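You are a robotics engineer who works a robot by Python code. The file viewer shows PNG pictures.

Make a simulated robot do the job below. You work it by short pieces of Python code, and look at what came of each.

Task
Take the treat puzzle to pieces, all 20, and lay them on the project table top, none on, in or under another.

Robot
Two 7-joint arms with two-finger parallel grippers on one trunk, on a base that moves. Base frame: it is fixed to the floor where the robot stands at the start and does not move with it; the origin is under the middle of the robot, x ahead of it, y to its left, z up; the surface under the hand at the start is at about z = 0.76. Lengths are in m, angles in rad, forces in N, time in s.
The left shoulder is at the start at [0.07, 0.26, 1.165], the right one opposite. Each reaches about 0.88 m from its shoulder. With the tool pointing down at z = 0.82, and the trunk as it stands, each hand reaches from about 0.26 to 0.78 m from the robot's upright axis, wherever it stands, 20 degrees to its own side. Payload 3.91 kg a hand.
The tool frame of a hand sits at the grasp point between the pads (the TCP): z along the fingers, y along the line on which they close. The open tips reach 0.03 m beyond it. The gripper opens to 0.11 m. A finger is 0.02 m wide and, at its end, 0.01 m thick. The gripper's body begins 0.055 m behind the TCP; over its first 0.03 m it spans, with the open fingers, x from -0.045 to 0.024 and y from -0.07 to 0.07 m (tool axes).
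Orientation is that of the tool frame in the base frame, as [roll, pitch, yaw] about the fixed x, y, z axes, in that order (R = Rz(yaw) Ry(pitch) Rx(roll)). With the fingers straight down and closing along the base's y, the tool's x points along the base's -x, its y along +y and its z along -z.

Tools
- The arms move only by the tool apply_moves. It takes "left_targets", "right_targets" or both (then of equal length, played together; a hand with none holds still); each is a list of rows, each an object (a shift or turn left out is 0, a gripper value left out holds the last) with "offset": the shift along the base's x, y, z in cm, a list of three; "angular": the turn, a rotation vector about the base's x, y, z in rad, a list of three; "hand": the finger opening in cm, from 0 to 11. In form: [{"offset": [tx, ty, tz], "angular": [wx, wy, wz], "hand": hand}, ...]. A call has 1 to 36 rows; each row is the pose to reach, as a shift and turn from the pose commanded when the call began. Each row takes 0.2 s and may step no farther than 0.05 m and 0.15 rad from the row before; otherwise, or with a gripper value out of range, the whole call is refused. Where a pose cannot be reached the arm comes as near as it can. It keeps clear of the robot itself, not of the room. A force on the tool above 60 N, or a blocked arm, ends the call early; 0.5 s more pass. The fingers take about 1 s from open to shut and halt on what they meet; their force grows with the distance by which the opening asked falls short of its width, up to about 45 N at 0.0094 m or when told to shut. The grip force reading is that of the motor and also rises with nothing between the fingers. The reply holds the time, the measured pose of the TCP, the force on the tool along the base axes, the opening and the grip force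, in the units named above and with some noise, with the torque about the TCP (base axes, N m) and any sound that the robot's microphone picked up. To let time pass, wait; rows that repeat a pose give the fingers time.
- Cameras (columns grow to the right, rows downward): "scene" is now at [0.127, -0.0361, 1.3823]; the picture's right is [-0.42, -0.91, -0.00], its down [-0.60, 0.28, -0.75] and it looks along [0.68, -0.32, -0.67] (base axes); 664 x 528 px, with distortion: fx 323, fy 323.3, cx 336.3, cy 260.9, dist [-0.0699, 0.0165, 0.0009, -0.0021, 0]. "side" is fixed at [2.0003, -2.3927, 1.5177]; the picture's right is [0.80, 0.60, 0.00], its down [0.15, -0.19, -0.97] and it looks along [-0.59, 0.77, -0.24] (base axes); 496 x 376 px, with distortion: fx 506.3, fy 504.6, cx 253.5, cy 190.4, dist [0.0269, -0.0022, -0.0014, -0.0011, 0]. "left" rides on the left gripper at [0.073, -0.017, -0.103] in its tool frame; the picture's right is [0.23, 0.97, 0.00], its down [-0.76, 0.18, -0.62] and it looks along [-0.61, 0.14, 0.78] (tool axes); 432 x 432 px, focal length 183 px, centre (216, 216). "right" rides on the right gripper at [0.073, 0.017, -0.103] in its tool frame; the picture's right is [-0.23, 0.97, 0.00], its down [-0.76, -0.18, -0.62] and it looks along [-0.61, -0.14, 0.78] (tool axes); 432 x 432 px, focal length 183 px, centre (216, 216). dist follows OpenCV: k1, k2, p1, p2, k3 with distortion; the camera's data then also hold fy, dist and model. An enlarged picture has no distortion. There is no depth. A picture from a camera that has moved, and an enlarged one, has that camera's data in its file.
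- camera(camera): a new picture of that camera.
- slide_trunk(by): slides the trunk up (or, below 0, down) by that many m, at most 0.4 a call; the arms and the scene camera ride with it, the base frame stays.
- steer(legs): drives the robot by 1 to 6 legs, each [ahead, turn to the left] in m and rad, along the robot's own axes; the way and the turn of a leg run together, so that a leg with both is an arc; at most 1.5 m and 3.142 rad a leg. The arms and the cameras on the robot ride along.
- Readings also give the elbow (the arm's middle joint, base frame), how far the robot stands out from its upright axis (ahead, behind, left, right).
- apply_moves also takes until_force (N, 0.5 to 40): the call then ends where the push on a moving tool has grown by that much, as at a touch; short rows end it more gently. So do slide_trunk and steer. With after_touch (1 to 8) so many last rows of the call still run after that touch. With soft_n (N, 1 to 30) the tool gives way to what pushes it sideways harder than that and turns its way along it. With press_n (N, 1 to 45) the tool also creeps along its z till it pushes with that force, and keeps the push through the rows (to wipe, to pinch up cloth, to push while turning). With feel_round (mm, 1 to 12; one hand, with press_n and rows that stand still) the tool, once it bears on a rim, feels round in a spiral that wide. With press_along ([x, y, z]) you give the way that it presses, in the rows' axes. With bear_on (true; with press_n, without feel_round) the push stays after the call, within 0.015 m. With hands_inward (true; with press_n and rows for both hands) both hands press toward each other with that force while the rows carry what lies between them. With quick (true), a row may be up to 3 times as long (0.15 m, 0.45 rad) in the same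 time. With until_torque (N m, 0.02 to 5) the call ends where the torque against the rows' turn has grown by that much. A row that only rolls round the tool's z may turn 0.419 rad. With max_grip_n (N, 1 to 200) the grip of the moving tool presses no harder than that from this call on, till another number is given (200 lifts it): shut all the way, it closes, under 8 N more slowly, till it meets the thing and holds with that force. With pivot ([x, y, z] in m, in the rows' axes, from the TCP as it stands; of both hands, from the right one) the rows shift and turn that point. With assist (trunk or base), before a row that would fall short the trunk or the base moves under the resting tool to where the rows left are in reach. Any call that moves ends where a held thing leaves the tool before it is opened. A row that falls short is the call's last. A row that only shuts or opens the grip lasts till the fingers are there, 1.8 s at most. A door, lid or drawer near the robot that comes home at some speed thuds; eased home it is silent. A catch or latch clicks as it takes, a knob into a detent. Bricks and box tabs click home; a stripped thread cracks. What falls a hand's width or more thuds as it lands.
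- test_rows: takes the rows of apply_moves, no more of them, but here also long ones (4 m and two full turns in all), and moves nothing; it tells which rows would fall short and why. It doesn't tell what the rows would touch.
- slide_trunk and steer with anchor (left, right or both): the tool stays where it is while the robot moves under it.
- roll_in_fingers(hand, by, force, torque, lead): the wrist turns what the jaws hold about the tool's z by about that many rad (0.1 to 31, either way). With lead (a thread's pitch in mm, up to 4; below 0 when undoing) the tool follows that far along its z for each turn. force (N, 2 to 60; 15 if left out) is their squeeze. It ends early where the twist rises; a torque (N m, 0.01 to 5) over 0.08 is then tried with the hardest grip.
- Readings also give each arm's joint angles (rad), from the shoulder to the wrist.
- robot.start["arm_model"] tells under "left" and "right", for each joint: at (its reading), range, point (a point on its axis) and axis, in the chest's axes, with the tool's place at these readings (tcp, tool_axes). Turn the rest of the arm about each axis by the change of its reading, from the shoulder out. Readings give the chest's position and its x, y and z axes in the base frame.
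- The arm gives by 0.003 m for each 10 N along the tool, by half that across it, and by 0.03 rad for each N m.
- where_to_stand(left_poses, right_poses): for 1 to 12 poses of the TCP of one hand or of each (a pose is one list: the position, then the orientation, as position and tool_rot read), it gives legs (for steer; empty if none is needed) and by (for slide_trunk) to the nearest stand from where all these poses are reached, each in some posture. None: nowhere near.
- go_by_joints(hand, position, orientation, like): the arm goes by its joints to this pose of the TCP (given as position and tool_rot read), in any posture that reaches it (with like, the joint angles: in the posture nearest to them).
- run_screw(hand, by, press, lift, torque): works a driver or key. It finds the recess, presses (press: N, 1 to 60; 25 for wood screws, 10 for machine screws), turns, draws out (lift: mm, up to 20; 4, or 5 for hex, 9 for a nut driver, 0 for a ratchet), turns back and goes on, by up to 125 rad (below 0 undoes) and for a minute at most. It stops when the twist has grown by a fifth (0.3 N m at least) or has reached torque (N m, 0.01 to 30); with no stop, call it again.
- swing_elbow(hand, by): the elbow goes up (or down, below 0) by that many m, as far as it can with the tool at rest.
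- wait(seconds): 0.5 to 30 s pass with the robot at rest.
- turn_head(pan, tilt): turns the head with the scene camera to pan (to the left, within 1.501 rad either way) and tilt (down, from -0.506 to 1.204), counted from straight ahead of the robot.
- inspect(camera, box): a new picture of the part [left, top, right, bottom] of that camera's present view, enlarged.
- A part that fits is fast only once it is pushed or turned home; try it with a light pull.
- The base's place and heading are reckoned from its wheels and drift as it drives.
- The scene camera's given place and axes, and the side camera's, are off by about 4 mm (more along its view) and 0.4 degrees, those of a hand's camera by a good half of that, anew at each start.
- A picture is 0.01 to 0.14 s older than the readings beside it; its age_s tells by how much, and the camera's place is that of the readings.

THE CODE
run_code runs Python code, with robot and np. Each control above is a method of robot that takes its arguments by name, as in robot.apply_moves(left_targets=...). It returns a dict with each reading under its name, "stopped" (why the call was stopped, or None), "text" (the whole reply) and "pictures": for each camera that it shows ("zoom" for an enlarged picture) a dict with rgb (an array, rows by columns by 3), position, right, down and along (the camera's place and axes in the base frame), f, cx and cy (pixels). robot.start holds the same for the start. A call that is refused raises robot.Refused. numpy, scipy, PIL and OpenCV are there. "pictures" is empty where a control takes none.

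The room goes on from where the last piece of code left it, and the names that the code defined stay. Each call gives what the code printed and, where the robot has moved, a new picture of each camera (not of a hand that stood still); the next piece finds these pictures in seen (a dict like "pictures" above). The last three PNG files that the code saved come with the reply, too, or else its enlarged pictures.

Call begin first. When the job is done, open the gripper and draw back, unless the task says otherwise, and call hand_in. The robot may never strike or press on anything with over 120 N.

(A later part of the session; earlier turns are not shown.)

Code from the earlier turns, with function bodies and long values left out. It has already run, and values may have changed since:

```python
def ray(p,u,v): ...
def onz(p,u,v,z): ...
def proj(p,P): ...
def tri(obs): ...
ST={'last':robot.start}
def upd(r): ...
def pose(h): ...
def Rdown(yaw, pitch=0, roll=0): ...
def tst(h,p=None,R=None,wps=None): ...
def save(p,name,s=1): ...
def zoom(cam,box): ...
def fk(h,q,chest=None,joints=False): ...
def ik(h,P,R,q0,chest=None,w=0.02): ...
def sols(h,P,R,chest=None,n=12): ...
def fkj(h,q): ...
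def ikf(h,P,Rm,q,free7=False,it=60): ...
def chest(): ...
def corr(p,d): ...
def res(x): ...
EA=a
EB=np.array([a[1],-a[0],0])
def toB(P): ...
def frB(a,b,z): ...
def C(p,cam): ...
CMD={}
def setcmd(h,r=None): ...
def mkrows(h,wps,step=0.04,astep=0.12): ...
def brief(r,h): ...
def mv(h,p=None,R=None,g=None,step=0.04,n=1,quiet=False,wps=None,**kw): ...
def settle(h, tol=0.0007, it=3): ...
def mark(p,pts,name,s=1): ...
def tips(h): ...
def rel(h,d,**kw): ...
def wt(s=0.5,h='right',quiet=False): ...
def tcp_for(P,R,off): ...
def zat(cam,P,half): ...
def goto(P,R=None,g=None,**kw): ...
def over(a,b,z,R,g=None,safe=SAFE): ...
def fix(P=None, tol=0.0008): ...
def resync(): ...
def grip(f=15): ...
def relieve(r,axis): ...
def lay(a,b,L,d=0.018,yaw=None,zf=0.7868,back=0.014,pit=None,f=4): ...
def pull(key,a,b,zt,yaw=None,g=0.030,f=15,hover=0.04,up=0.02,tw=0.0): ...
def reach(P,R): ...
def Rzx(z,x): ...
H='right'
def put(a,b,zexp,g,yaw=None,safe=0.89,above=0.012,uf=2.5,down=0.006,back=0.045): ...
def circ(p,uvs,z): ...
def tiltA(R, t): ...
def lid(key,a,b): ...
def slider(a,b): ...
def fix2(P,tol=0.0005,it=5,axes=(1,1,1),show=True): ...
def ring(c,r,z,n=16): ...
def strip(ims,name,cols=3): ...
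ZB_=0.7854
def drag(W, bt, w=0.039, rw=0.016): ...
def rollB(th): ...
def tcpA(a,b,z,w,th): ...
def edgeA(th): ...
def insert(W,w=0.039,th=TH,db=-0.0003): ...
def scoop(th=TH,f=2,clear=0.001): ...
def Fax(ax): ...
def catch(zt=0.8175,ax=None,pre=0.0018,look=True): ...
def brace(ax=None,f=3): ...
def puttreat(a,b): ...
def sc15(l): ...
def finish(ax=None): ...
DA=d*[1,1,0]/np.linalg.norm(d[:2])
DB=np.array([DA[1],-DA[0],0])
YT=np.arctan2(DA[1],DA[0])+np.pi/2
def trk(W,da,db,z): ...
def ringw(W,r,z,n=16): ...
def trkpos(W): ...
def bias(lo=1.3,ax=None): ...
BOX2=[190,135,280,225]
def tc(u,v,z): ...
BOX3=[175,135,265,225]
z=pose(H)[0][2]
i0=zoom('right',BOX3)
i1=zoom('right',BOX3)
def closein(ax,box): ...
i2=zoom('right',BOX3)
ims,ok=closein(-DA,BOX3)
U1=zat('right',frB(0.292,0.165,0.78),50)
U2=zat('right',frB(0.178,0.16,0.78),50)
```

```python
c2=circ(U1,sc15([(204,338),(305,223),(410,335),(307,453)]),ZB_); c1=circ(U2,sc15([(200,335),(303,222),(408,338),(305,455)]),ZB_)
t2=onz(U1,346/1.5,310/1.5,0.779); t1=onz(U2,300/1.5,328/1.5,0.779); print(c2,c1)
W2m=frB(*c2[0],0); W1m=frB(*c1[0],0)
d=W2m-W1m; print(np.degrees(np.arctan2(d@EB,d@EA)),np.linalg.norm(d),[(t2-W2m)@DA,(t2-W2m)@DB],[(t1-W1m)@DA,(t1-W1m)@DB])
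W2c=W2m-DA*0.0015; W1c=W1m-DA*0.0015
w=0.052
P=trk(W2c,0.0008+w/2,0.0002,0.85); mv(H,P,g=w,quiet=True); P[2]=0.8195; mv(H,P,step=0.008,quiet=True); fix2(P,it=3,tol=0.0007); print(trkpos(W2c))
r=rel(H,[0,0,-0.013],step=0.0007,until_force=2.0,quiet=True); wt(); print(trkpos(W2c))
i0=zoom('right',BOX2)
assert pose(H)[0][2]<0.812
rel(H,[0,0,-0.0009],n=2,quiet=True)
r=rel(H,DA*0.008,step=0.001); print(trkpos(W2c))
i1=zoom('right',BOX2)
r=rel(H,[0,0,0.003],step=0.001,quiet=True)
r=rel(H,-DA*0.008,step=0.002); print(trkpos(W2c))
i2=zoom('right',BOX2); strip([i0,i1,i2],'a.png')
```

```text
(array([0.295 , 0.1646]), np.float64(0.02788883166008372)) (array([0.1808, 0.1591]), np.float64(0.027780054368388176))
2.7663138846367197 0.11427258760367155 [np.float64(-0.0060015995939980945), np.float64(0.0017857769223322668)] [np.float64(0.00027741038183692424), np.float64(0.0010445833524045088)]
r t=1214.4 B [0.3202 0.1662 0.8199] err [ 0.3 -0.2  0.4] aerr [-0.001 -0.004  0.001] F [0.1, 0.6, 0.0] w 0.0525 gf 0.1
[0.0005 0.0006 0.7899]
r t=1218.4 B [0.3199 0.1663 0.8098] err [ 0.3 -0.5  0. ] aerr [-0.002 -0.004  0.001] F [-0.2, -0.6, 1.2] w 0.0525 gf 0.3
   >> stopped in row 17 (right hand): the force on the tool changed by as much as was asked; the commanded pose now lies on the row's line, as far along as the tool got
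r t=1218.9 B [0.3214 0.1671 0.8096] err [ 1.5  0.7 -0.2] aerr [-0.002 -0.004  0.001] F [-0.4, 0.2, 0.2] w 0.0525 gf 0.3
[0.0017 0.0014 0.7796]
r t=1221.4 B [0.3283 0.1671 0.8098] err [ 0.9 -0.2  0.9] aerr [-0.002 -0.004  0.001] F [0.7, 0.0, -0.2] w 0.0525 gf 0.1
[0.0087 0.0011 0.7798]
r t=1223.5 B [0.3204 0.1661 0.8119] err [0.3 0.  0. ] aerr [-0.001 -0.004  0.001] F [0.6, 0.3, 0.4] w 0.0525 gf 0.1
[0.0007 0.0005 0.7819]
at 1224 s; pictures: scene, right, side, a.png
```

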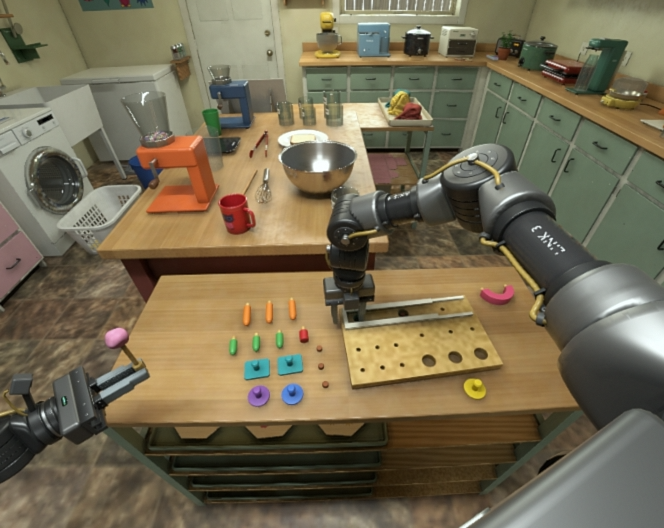

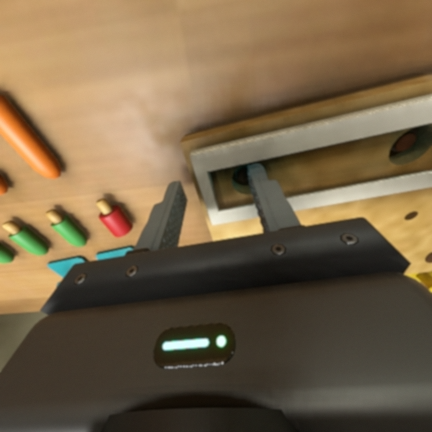

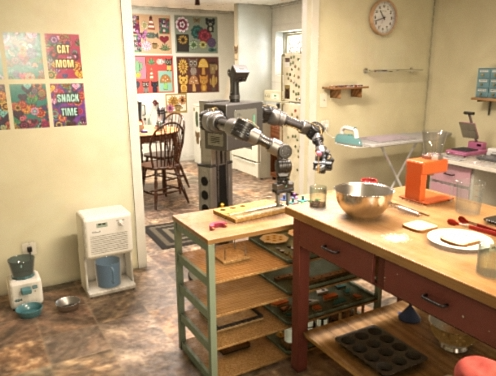

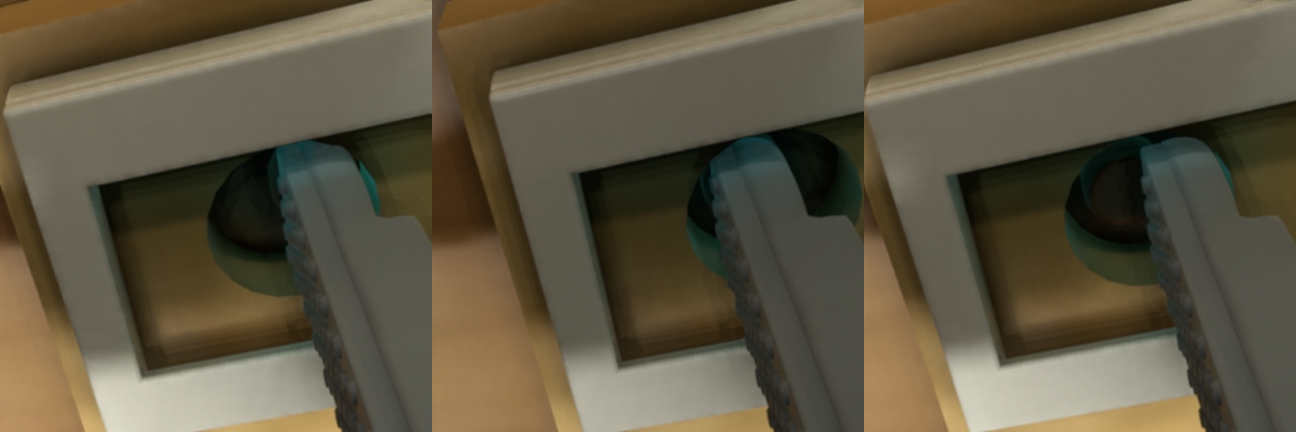

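```python
print(DA,DB,YT,W1c,W2c)
print(pose('right'),pose('left'))
p=robot.camera(camera='scene'); p2=robot.camera(camera='right')
from PIL import Image
Image.fromarray(p['pictures']['scene']['rgb']).save('s.png'); Image.fromarray(p2['pictures']['right']['rgb']).save('r.png')
```

```text
[0.3038 0.9527 0.    ] [ 0.9527 -0.3038  0.    ] 2.8329405363643763 [ 0.5381 -0.3994  0.    ] [ 0.5735 -0.2907  0.    ]
(array([ 0.5822, -0.2652,  0.8119]), Rotation.from_matrix(array([[ 0.9529, -0.3032,  0.004 ],
                            [-0.3032, -0.9529, -0.0006],
                            [ 0.004 , -0.0006, -1.    ]]))) (array([0.5381, 0.1831, 0.9109]), Rotation.from_matrix(array([[-0.0036, -0.966 ,  0.2584],
                            [-0.0012, -0.2584, -0.966 ],
                            [ 1.    , -0.0038, -0.0002]])))
at 1224 s; pictures: s.png, r.png
```

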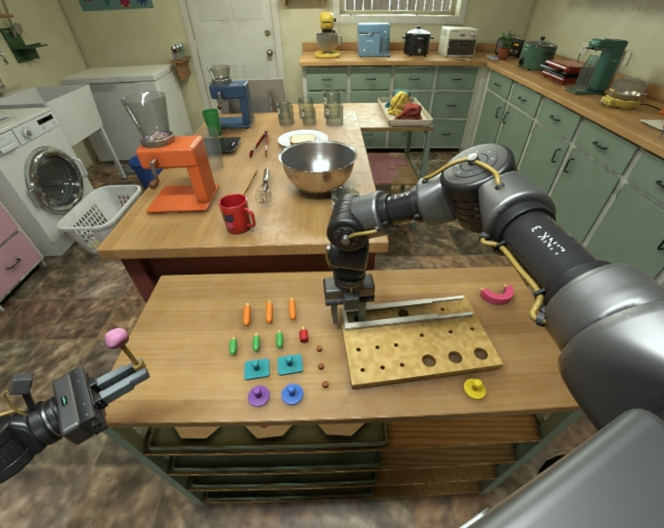

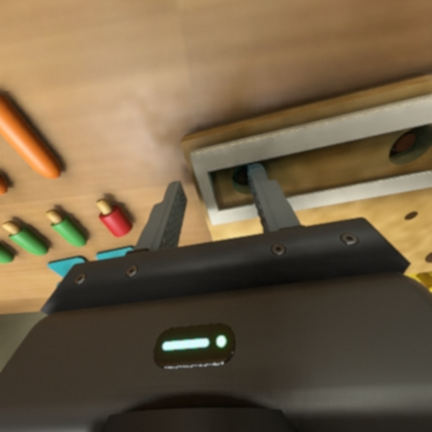

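```python
print(trkpos(W2c))
z=zoom('right',[215,140,295,220]); Image.fromarray(z['rgb']).save('z.png')
```

```text
[0.0007 0.0005 0.7819]
at 1224 s; pictures: z.png
```

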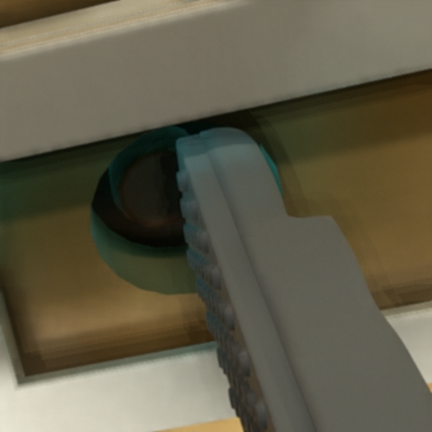

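```python
r=rel(H,[0,0,-0.004],step=0.0005,until_force=1.2); print(trkpos(W2c))
r=wt(); 
if ST['last']['right_force'][2]<2.0: rel(H,[0,0,-0.0005],n=3)
z0=zoom('right',[215,140,295,220])
r=rel(H,DA*0.0075,step=0.001); wt(); print(trkpos(W2c))
z1=zoom('right',[215,140,295,220])
rel(H,[0,0,0.003],n=3); rel(H,-DA*0.008,step=0.002); wt(); print(trkpos(W2c))
z2=zoom('right',[215,140,295,220])
strip([z0,z1,z2],'z.png')
```

```text
r t=1225.5 B [0.3197 0.1679 0.8096] err [ 1.8 -1.1  0. ] aerr [-0.002 -0.004  0.001] F [-0.4, -0.3, 1.4] w 0.0525 gf 0.2
   >> stopped in row 8 (right hand): the force on the tool changed by as much as was asked; the commanded pose now lies on the row's line, as far along as the tool got
[0.0001 0.0023 0.7796]
r t=1226.0 B [0.3198 0.1679 0.8096] err [ 1.8 -1.   0. ] aerr [-0.002 -0.004  0.001] F [0.8, -0.7, -0.2] w 0.0525 gf 0.0
r t=1226.7 B [0.3211 0.1662 0.8103] err [0.5 0.7 1.2] aerr [-0.002 -0.004  0.001] F [-0.3, 0.5, 0.7] w 0.0525 gf 0.0
r t=1228.7 B [0.3289 0.1684 0.8105] err [2.5 0.5 1.4] aerr [-0.002 -0.004  0.001] F [-0.2, -0.6, 1.0] w 0.0525 gf 0.1
r t=1229.2 B [0.3288 0.1684 0.8105] err [2.5 0.4 1.4] aerr [-0.002 -0.004  0.001] F [-0.2, 0.6, -0.1] w 0.0525 gf 0.1
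[0.0092 0.0024 0.7805]
r t=1230.1 B [0.3296 0.1676 0.8134] err [1.9 1.4 1.3] aerr [ 0.001 -0.006 -0.   ] F [-0.3, 0.4, 0.1] w 0.0525 gf 0.1
r t=1231.2 B [0.3209 0.1673 0.8123] err [1.8 0.7 0.2] aerr [ 0.001 -0.005 -0.   ] F [-0.5, 0.2, 0.2] w 0.0525 gf 0.1
r t=1231.7 B [0.3199 0.1679 0.813 ] err [ 2.1 -0.4  0.9] aerr [ 0.001 -0.005 -0.   ] F [-0.7, -0.9, -0.5] w 0.0525 gf 0.0
[0.0003 0.0023 0.783 ]
at 1232 s; pictures: scene, side, z.png
```

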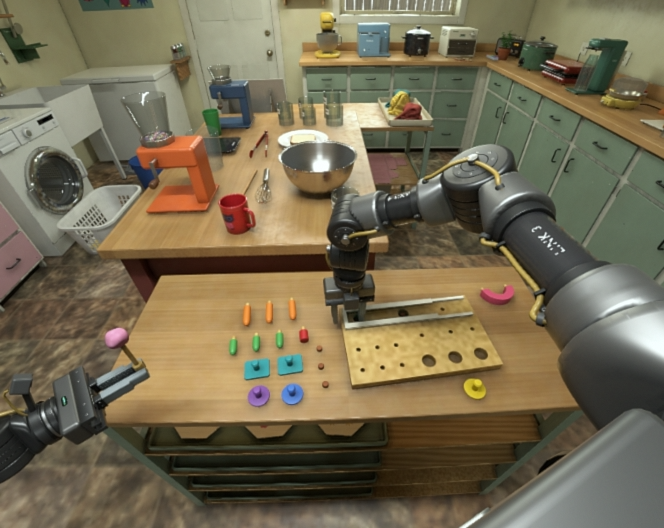

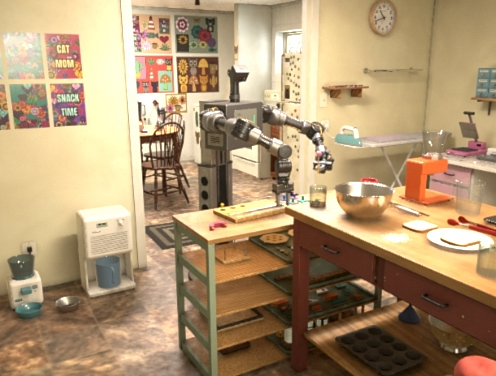

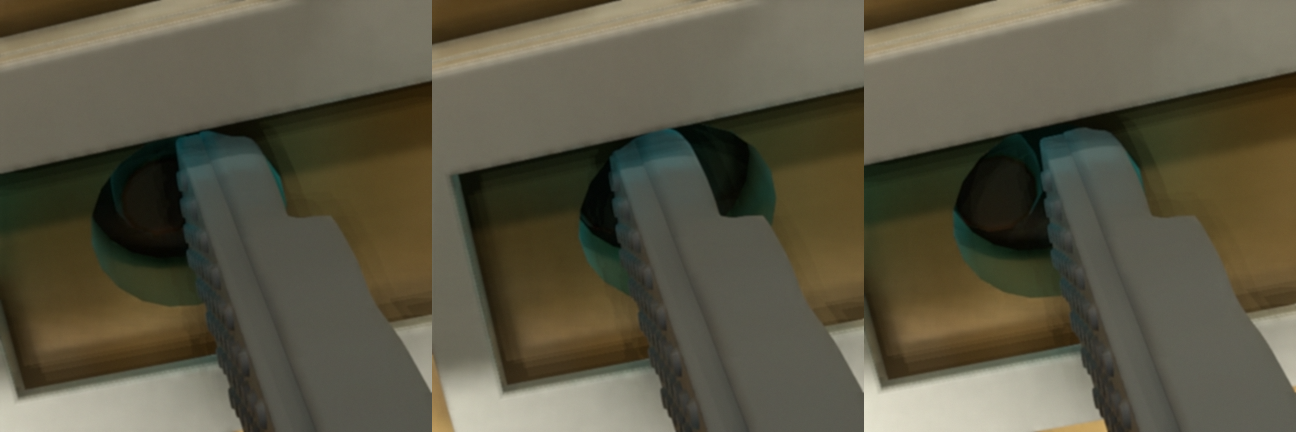

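```python
w=ST['last']['right_grip_width']
P=trk(W2c,-0.0010+w/2,0.0003,0.8125)
fix2(P); print(trkpos(W2c))
z0=zoom('right',[215,140,295,220])
r=rel(H,[0,0,-0.0135],step=0.0007,until_force=2.2); wt(); print(trkpos(W2c))
z1=zoom('right',[215,140,295,220])
strip([z0,z1],'z.png',2)
```

```text
r t=1236.9 B [0.3193 0.1653 0.8131] err [0.9 0.4 1.1] aerr [ 0.001 -0.005 -0.   ] F [1.0, 0.9, -0.2] w 0.0525 gf 0.0
[-0.0004 -0.0003  0.7831]
r t=1241.7 B [0.3195 0.1666 0.7999] err [2.2 0.3 0. ] aerr [-0.001 -0.004 -0.   ] F [0.3, -0.1, 0.3] w 0.0525 gf 0.0
   >> stopped in row 20 (right hand): the force on the tool changed by as much as was asked; the commanded pose now lies on the row's line, as far along as the tool got
r t=1242.2 B [0.3195 0.1666 0.8   ] err [2.2 0.2 0.1] aerr [-0.001 -0.004 -0.   ] F [0.2, -0.5, 0.9] w 0.0525 gf 0.1
[-0.0002  0.001   0.77  ]
at 1242 s; pictures: scene, right, side, z.png
```

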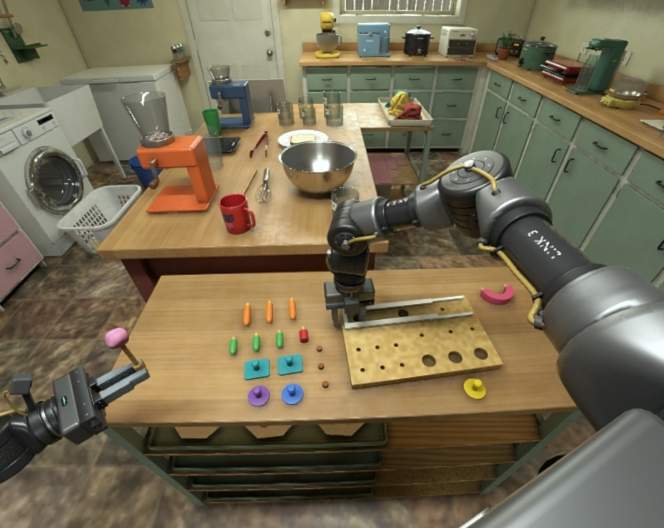

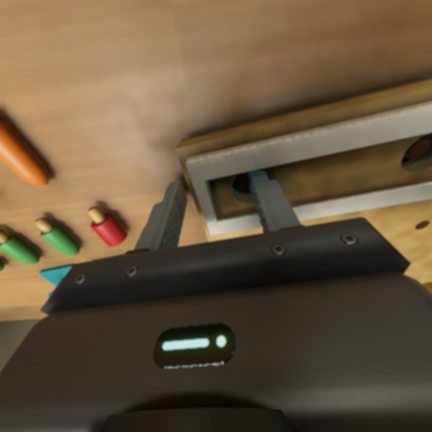

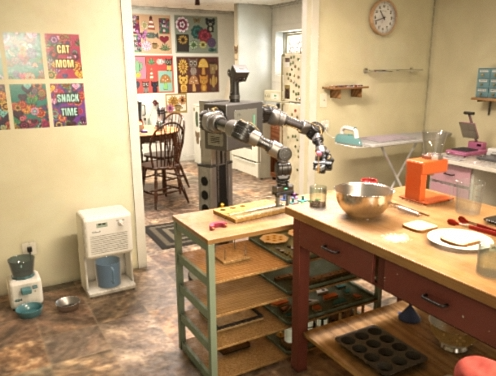

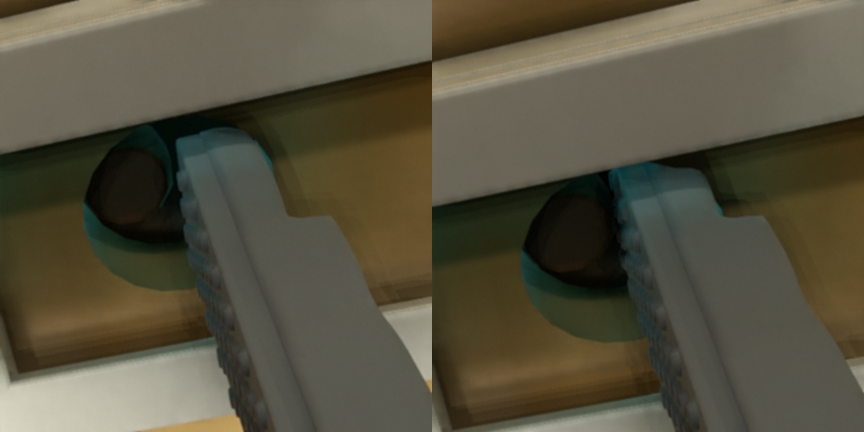

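```python
BX=[215,140,295,220]
rel(H,[0,0,0.0008],n=2,quiet=True)
r=mv(H,g=0,n=3,max_grip_n=3); wt(); z0=zoom('right',BX)
r=mv(H,g=0,n=3,max_grip_n=5); wt(); print(trkpos(W2c), Fax(-DA))
z1=zoom('right',BX)
strip([z0,z1],'z.png',2)
```

```text
r t=1248.3 B [0.3161 0.1645 0.7997] err [-0.7 -2.5 -1. ] aerr [-0.008 -0.003 -0.002] F [-1.0, -4.7, 0.4] w 0.0444 gf 2.1
r t=1249.2 B [0.3161 0.1645 0.7997] err [-0.7 -2.5 -1. ] aerr [-0.008 -0.003 -0.002] F [-2.3, -4.6, -0.1] w 0.0444 gf 2.2
r t=1251.2 B [0.3159 0.1651 0.7997] err [-0.2 -2.8 -1. ] aerr [-0.003 -0.003 -0.004] F [-2.1, -5.2, 0.3] w 0.0437 gf 4.2
r t=1252.1 B [0.3159 0.1651 0.7997] err [-0.2 -2.8 -1. ] aerr [-0.003 -0.003 -0.004] F [-2.4, -3.5, 0.6] w 0.0438 gf 3.6
[ 0.0006 -0.0004  0.7697] 4.063662949510078
at 1253 s; pictures: scene, right, left, side, z.png
```

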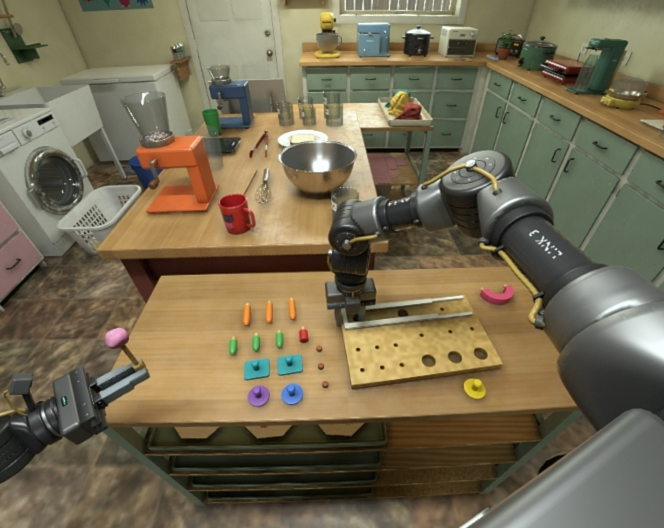

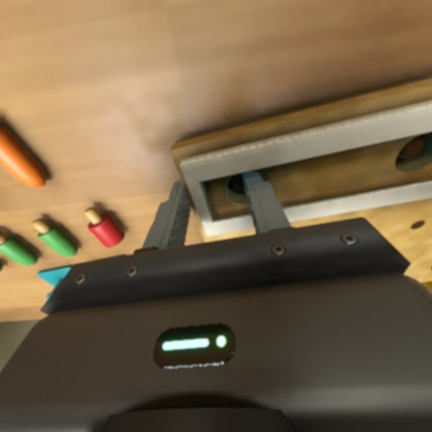

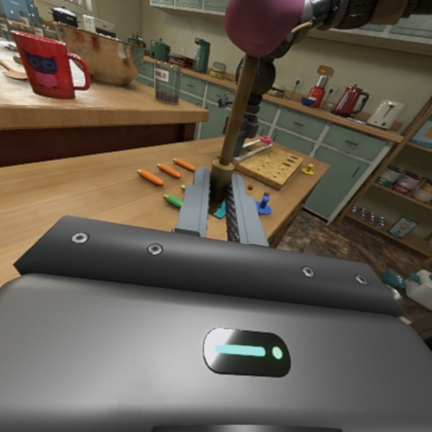

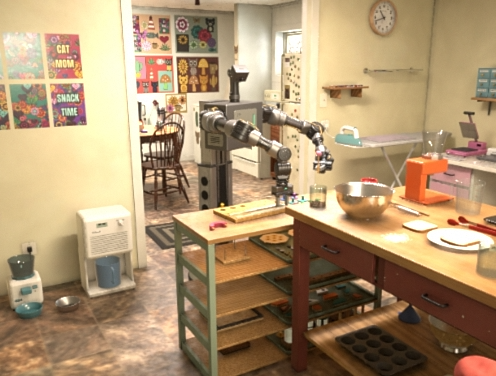

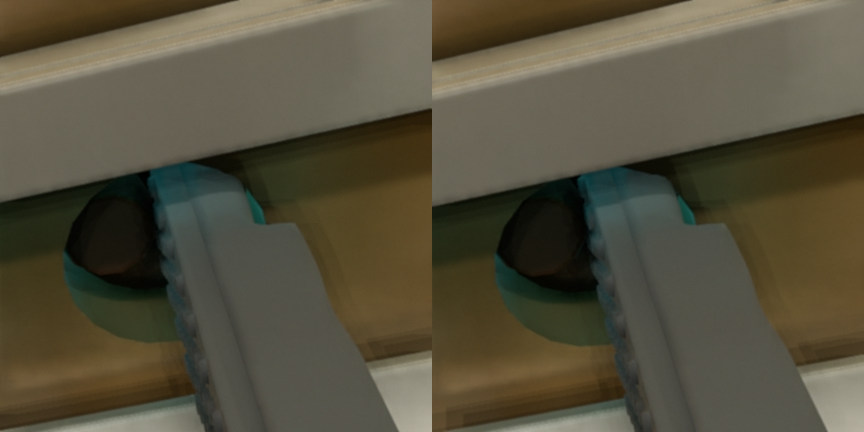

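```python
BX=[205,145,285,225]
ims=[]
for i in range(3):
    r=rel(H,[0,0,0.003],step=0.003); print(trkpos(W2c),round(Fax(-DA),1)); ims.append(zoom('right',BX))
strip(ims,'z.png',3)
```

```text
r t=1255.9 B [0.3167 0.1652 0.8023] err [ 0.1 -2.1 -1.4] aerr [-0.002  0.    -0.004] F [-1.7, -3.0, -1.6] w 0.0439 gf 4.5
[ 0.0013 -0.0003  0.7723] 3.4
r t=1257.6 B [0.3172 0.1668 0.805 ] err [ 1.8 -2.  -1.7] aerr [-0.003  0.001 -0.004] F [-1.5, -3.6, -2.7] w 0.0439 gf 4.5
[0.0019 0.0013 0.775 ] 3.9
r t=1259.1 B [0.3183 0.1651 0.8073] err [ 0.4 -0.5 -2.4] aerr [-0.003  0.001 -0.003] F [-1.0, -3.0, -3.8] w 0.0439 gf 4.6
[ 0.0029 -0.0005  0.7773] 3.2
at 1260 s; pictures: scene, right, left, side, z.png
```

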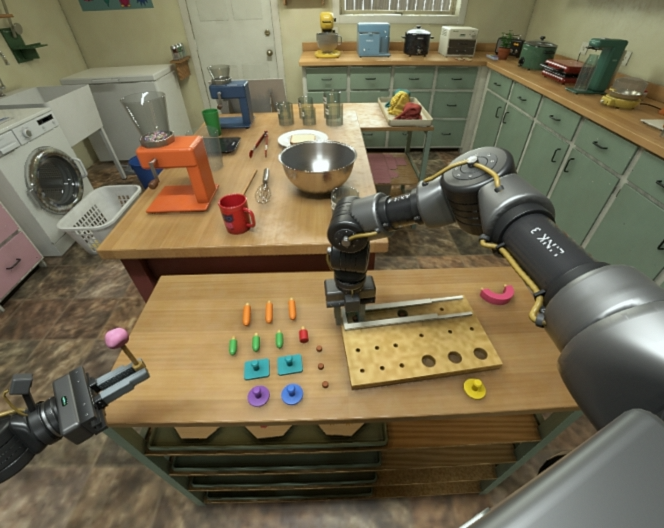

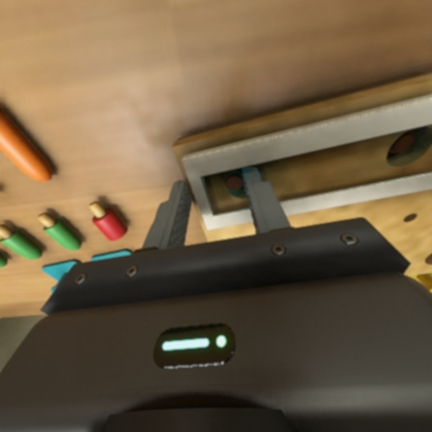

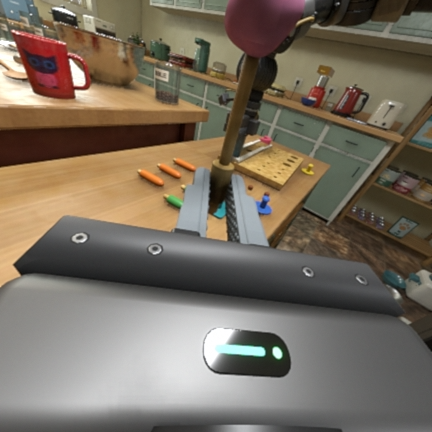

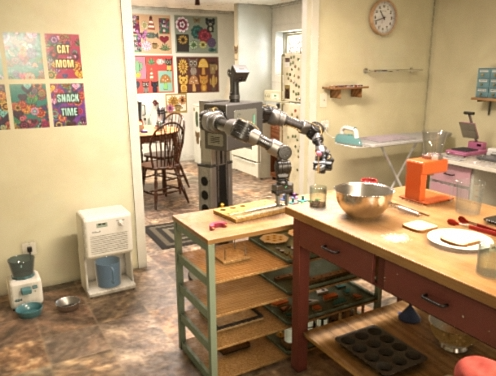

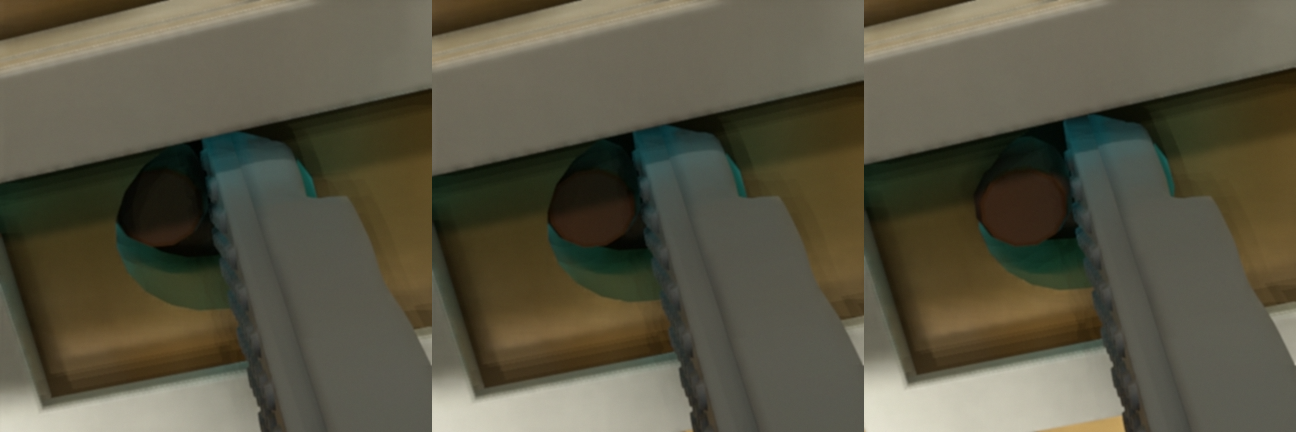

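```python
ims=[]
for i in range(3):
    r=rel(H,[0,0,0.002],step=0.002); print(trkpos(W2c),round(Fax(-DA),1)); ims.append(zoom('right',BX))
    if r['right_grip_width']<0.042: break
strip(ims,'z.png',3)
```

```text
r t=1262.7 B [0.3172 0.1651 0.811 ] err [ 0.2 -1.6 -0.7] aerr [-0.003  0.001 -0.004] F [-1.3, -4.6, -2.5] w 0.0437 gf 5.8
[ 0.0019 -0.0004  0.781 ] 4.8
r t=1264.4 B [0.318  0.1657 0.8121] err [ 0.9 -1.  -1.6] aerr [-0.007  0.002 -0.003] F [-2.1, -3.9, -1.2] w 0.0437 gf 5.7
[0.0027 0.0001 0.7821] 4.4
r t=1265.9 B [0.3182 0.1664 0.8154] err [ 1.7 -1.  -0.3] aerr [-0.008  0.    -0.003] F [-1.8, -4.4, 0.6] w 0.0434 gf 2.4
[0.0031 0.0009 0.7854] 4.7
at 1267 s; pictures: scene, right, left, side, z.png
```

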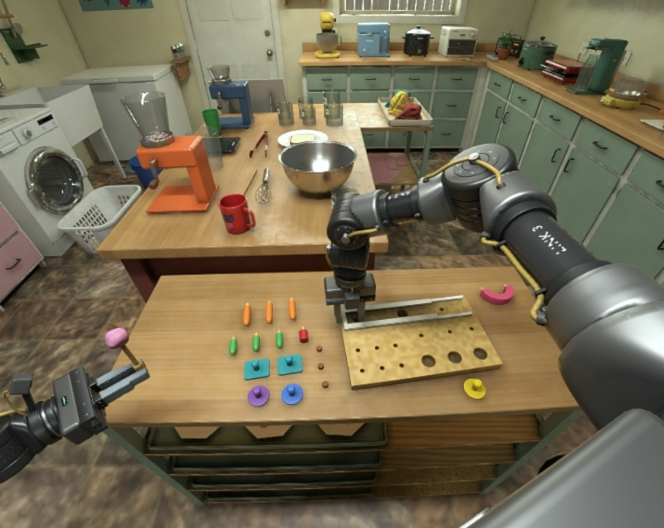

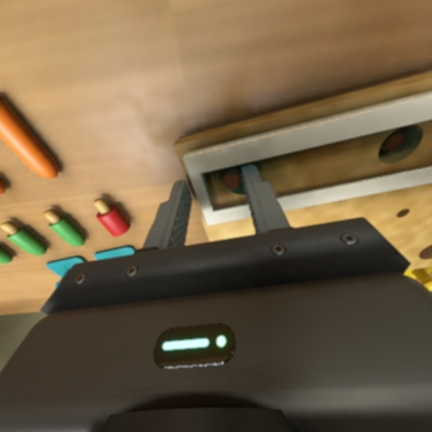

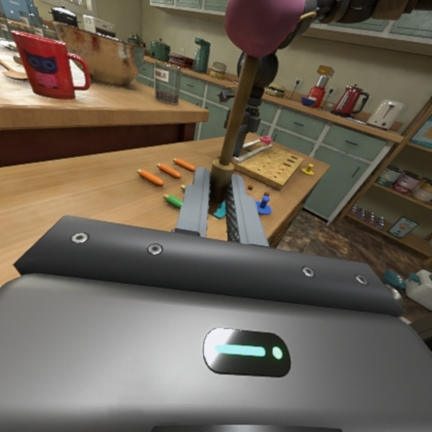

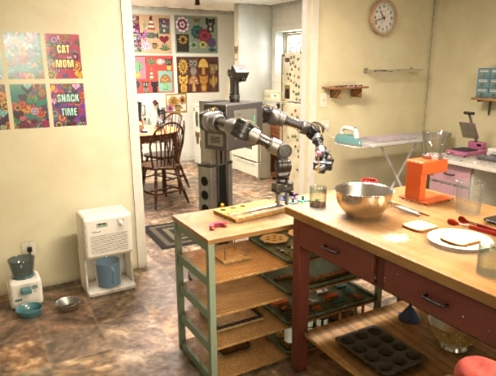

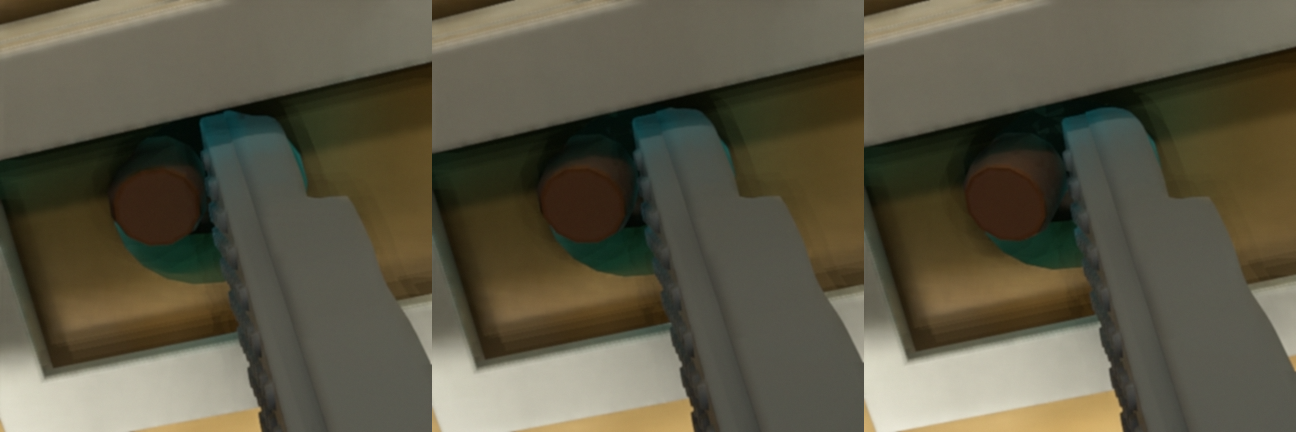

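```python
ims=[]
r=wt(); print(trkpos(W2c),round(Fax(-DA),1))
for i in range(4):
    d=np.array([0,0,0.001])+DA*(0.0003 if Fax(-DA)<5 else 0.0)
    r=rel(H,d,n=2,quiet=True); r=wt(); print(trkpos(W2c),round(Fax(-DA),1)); ims.append(zoom('right',BX))
    if Fax(-DA)<1.0: break
strip(ims,'z.png',2)
```

```text
r t=1269.4 B [0.3184 0.1666 0.8157] err [ 1.9 -0.8 -0. ] aerr [-0.008  0.    -0.003] F [-1.4, -3.9, 1.0] w 0.0434 gf 1.7
[0.0033 0.001  0.7857] 4.1
r t=1271.4 B [0.3172 0.1661 0.8167] err [ 1.  -2.1 -0. ] aerr [-0.008  0.    -0.003] F [-2.6, -3.3, 0.4] w 0.0432 gf 1.6
[0.0022 0.0006 0.7867] 3.9
r t=1273.9 B [0.3176 0.1656 0.8162] err [ 0.6 -1.8 -1.5] aerr [-0.008  0.    -0.005] F [-1.3, -4.4, 1.1] w 0.0434 gf 2.6
[0.0025 0.0001 0.7862] 4.6
r t=1276.2 B [0.3192 0.1656 0.8181] err [ 0.9 -0.6 -0.6] aerr [-0.008  0.    -0.003] F [-2.1, -3.7, 1.8] w 0.0434 gf 1.7
[0.0041 0.     0.7881] 4.2
r t=1278.7 B [0.3187 0.1654 0.8207] err [ 0.4 -1.3  1. ] aerr [-0.007 -0.001 -0.003] F [-1.8, -3.2, 1.4] w 0.0434 gf 1.6
[ 0.0036 -0.0002  0.7907] 3.6
at 1280 s; pictures: scene, right, side, z.png
```

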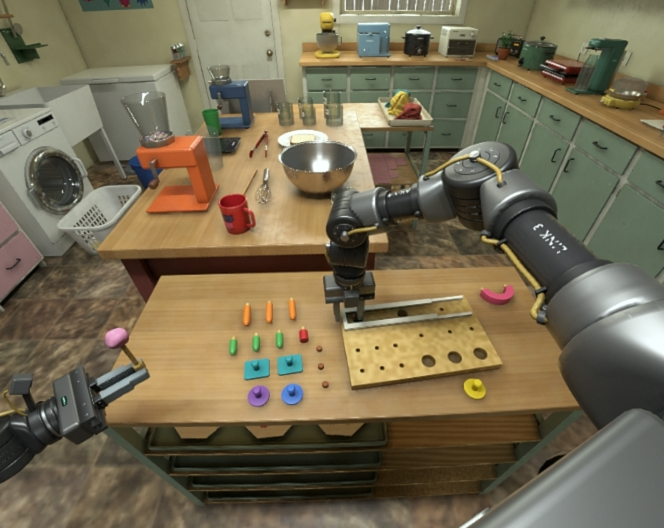

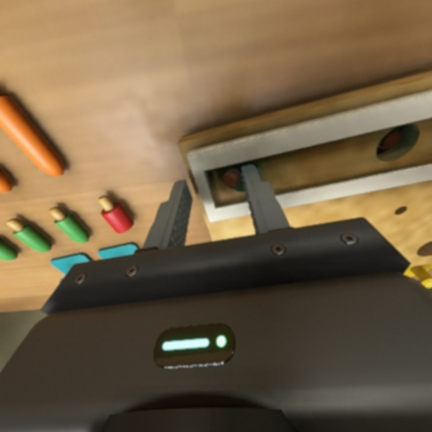

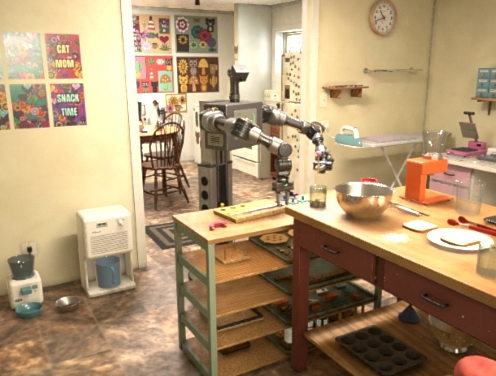

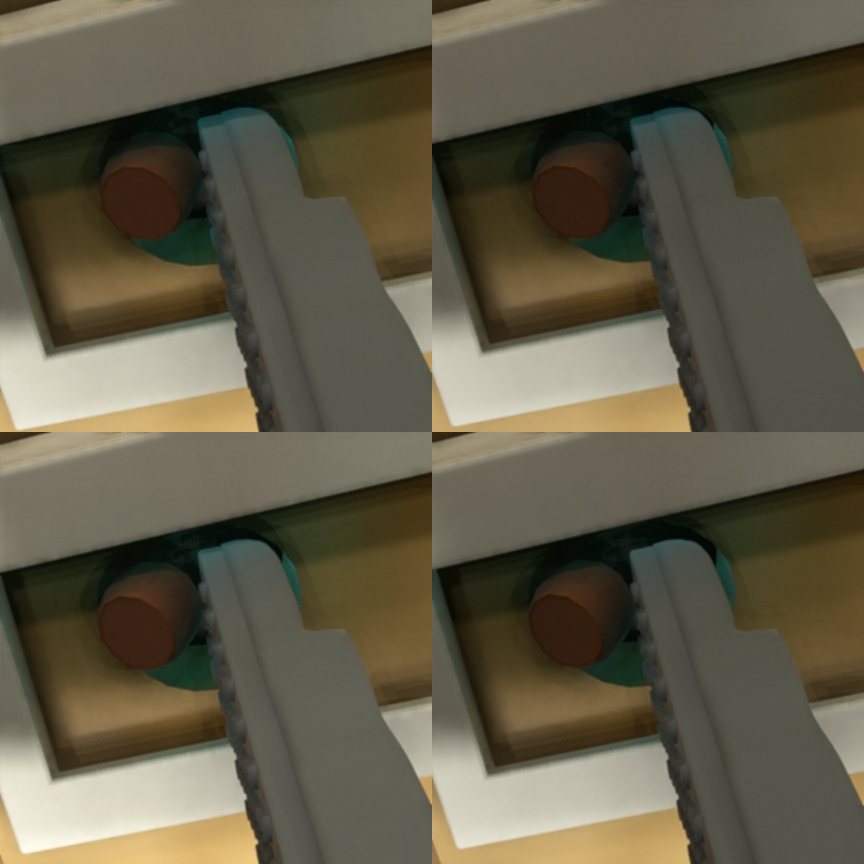

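```python
ims=[]
for i in range(4):
    F=Fax(-DA)
    d=np.array([0,0,0.0008])+DA*(0.0009 if F<3.5 else 0.0006 if F<5 else 0.0002)
    r=rel(H,d,n=2,quiet=True); r=wt(); print(trkpos(W2c),round(Fax(-DA),1)); ims.append(zoom('right',BX))
    if Fax(-DA)<1.0: break
strip(ims,'z.png',2)
```

```text
r t=1283.5 B [0.3192 0.1658 0.8217] err [ 0.8 -1.5  1.2] aerr [-0.009  0.001 -0.004] F [-0.7, -3.9, 2.8] w 0.0434 gf 2.0
[0.0041 0.0002 0.7917] 3.9
r t=1285.9 B [0.3207 0.1671 0.8214] err [ 2.2 -1.   0.1] aerr [-0.005  0.    -0.004] F [-1.2, -3.6, 2.4] w 0.0434 gf 1.7
[0.0056 0.0014 0.7914] 3.8
r t=1289.3 B [0.3214 0.1659 0.8231] err [ 1.1 -0.5  1. ] aerr [ 0.    -0.004 -0.001] F [-1.2, -0.6, 0.3] w 0.0228 gf 4.1
[0.0166 0.0002 0.7931] 0.9
at 1290 s; pictures: scene, right, left, side, z.png
```

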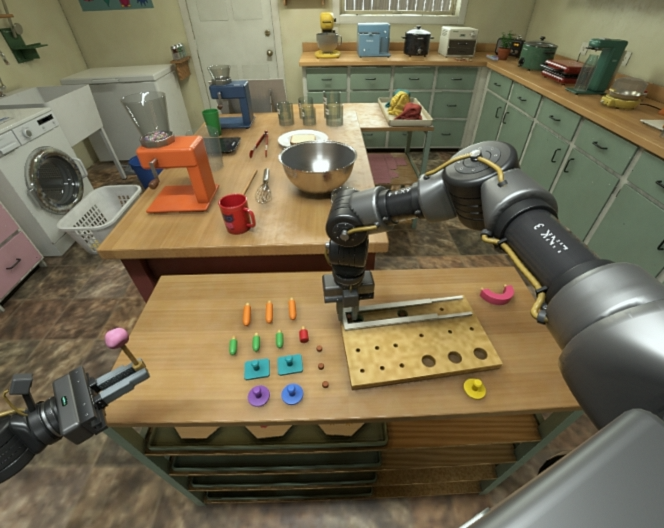

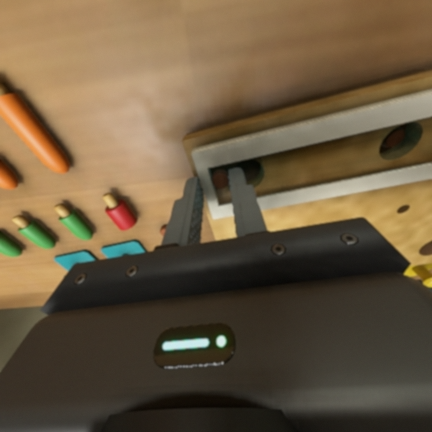

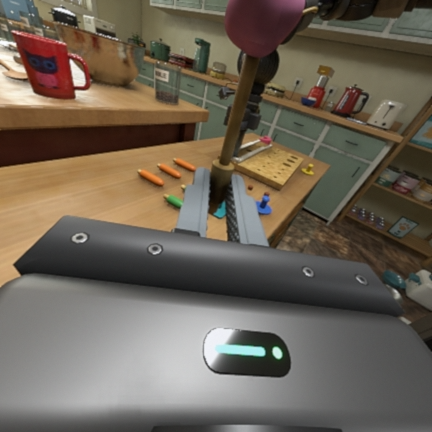

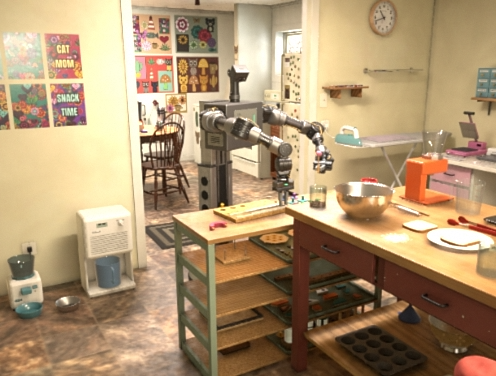

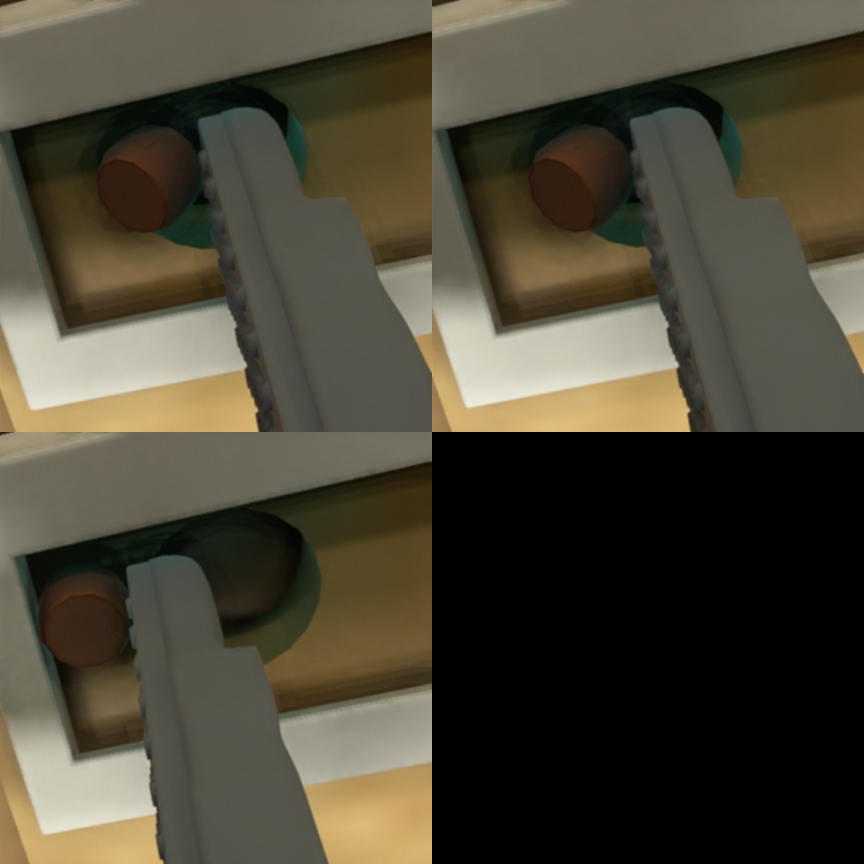

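```python
BX=[185,145,265,225]
mv(H,g=0.0275,n=4,quiet=True); wt(); z0=zoom('right',BX); print(trkpos(W2c))
r=rel(H,[0,0,-0.009],step=0.0007,until_force=2.0,quiet=True); wt(); print(trkpos(W2c))
z1=zoom('right',BX)
strip([z0,z1],'z.png',2)
```

```text
r t=1294.0 B [0.3215 0.166  0.8229] err [ 1.3 -0.5  0.8] aerr [ 0.    -0.004 -0.001] F [0.1, -0.5, -0.4] w 0.0278 gf 0.0
[0.0142 0.0004 0.7929]
r t=1297.1 B [0.3227 0.1655 0.815 ] err [1.1 0.8 0. ] aerr [ 0.    -0.004 -0.001] F [0.4, 0.5, -0.6] w 0.0278 gf 0.0
   >> stopped in row 13 (right hand): the force on the tool changed by as much as was asked; the commanded pose now lies on the row's line, as far along as the tool got
r t=1297.6 B [0.3227 0.1655 0.815 ] err [1.1 0.8 0. ] aerr [ 0.    -0.004 -0.001] F [-0.4, -0.3, -0.6] w 0.0278 gf 0.1
[ 0.0153 -0.0002  0.785 ]
at 1298 s; pictures: scene, right, side, z.png
```

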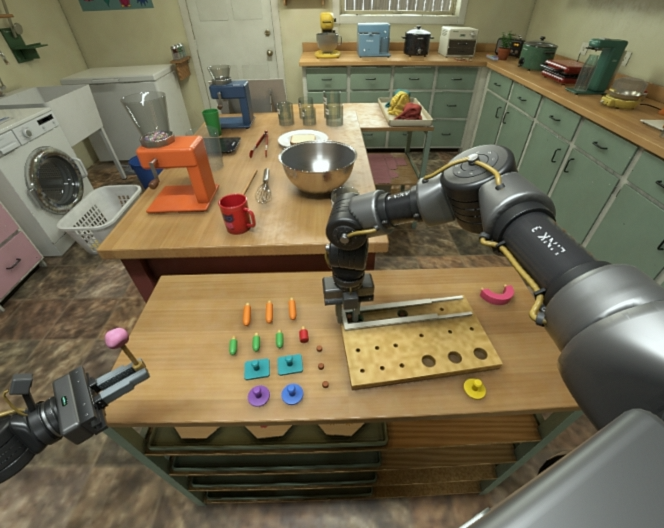

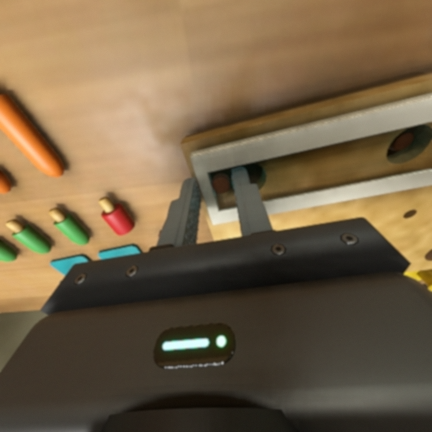

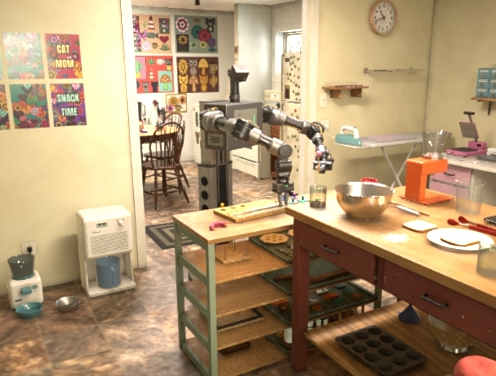

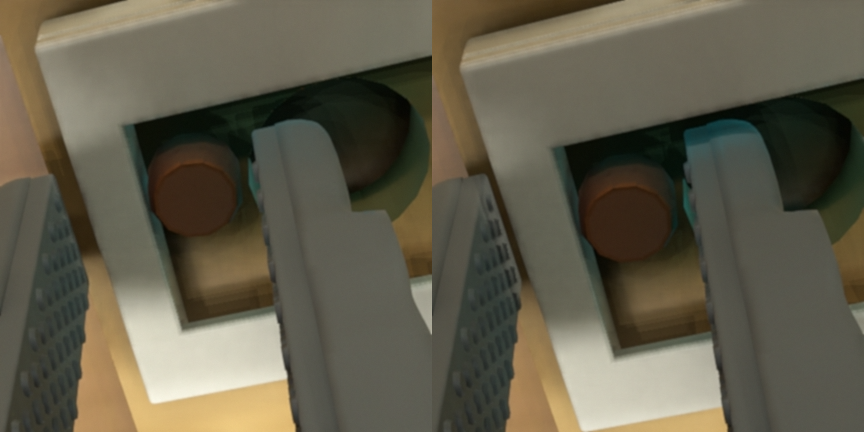

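```python
rel(H,[0,0,0.0006],n=2,quiet=True)
r=mv(H,g=0,n=3,max_grip_n=3,quiet=True); r=mv(H,g=0,n=3,max_grip_n=5,quiet=True); wt(); print(trkpos(W2c),Fax(-DA))
bias(2.0,-DA); ims=[zoom('right',BX)]
for i in range(3):
    r=rel(H,[0,0,0.0025],step=0.0025,quiet=True); wt(); print(trkpos(W2c),round(Fax(-DA),1)); ims.append(zoom('right',BX))
strip(ims,'z.png',2)
```

```text
r t=1305.7 B [0.3221 0.1661 0.8157] err [1.5 0.1 0.1] aerr [ 0.001 -0.001  0.001] F [0.8, 1.0, 0.1] w 0.0227 gf 6.0
[0.0173 0.0004 0.7857] -1.1957636685119342
r t=1307.0 B [0.3222 0.1661 0.8157] err [ 1.2 -0.6  0.1] aerr [ 0.001 -0.    -0.002] F [-0.8, -1.4, 0.3] w 0.0229 gf 5.7
r t=1308.3 B [0.3223 0.1661 0.8157] err [ 1.1 -1.3  0.1] aerr [-0.001  0.002 -0.002] F [-2.9, -3.4, 0.4] w 0.0229 gf 5.5
r t=1310.7 B [0.3225 0.1664 0.8165] err [ 1.4 -1.2 -1.6] aerr [-0.002  0.004 -0.001] F [-1.5, -3.4, -4.6] w 0.0229 gf 6.0
[0.0176 0.0007 0.7865] 3.7
r t=1313.2 B [0.3233 0.1655 0.818 ] err [ 0.8 -0.2 -2.6] aerr [ 0.     0.003 -0.001] F [-1.4, -2.6, -3.6] w 0.0229 gf 6.7
[ 0.0184 -0.0002  0.788 ] 2.9
r t=1315.8 B [0.3243 0.1659 0.821 ] err [ 1.4  0.7 -2.1] aerr [-0.     0.001 -0.001] F [-1.1, -2.7, -3.5] w 0.0232 gf 6.7
[0.0193 0.0001 0.791 ] 2.9
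at 1317 s; pictures: scene, right, left, side, z.png
```

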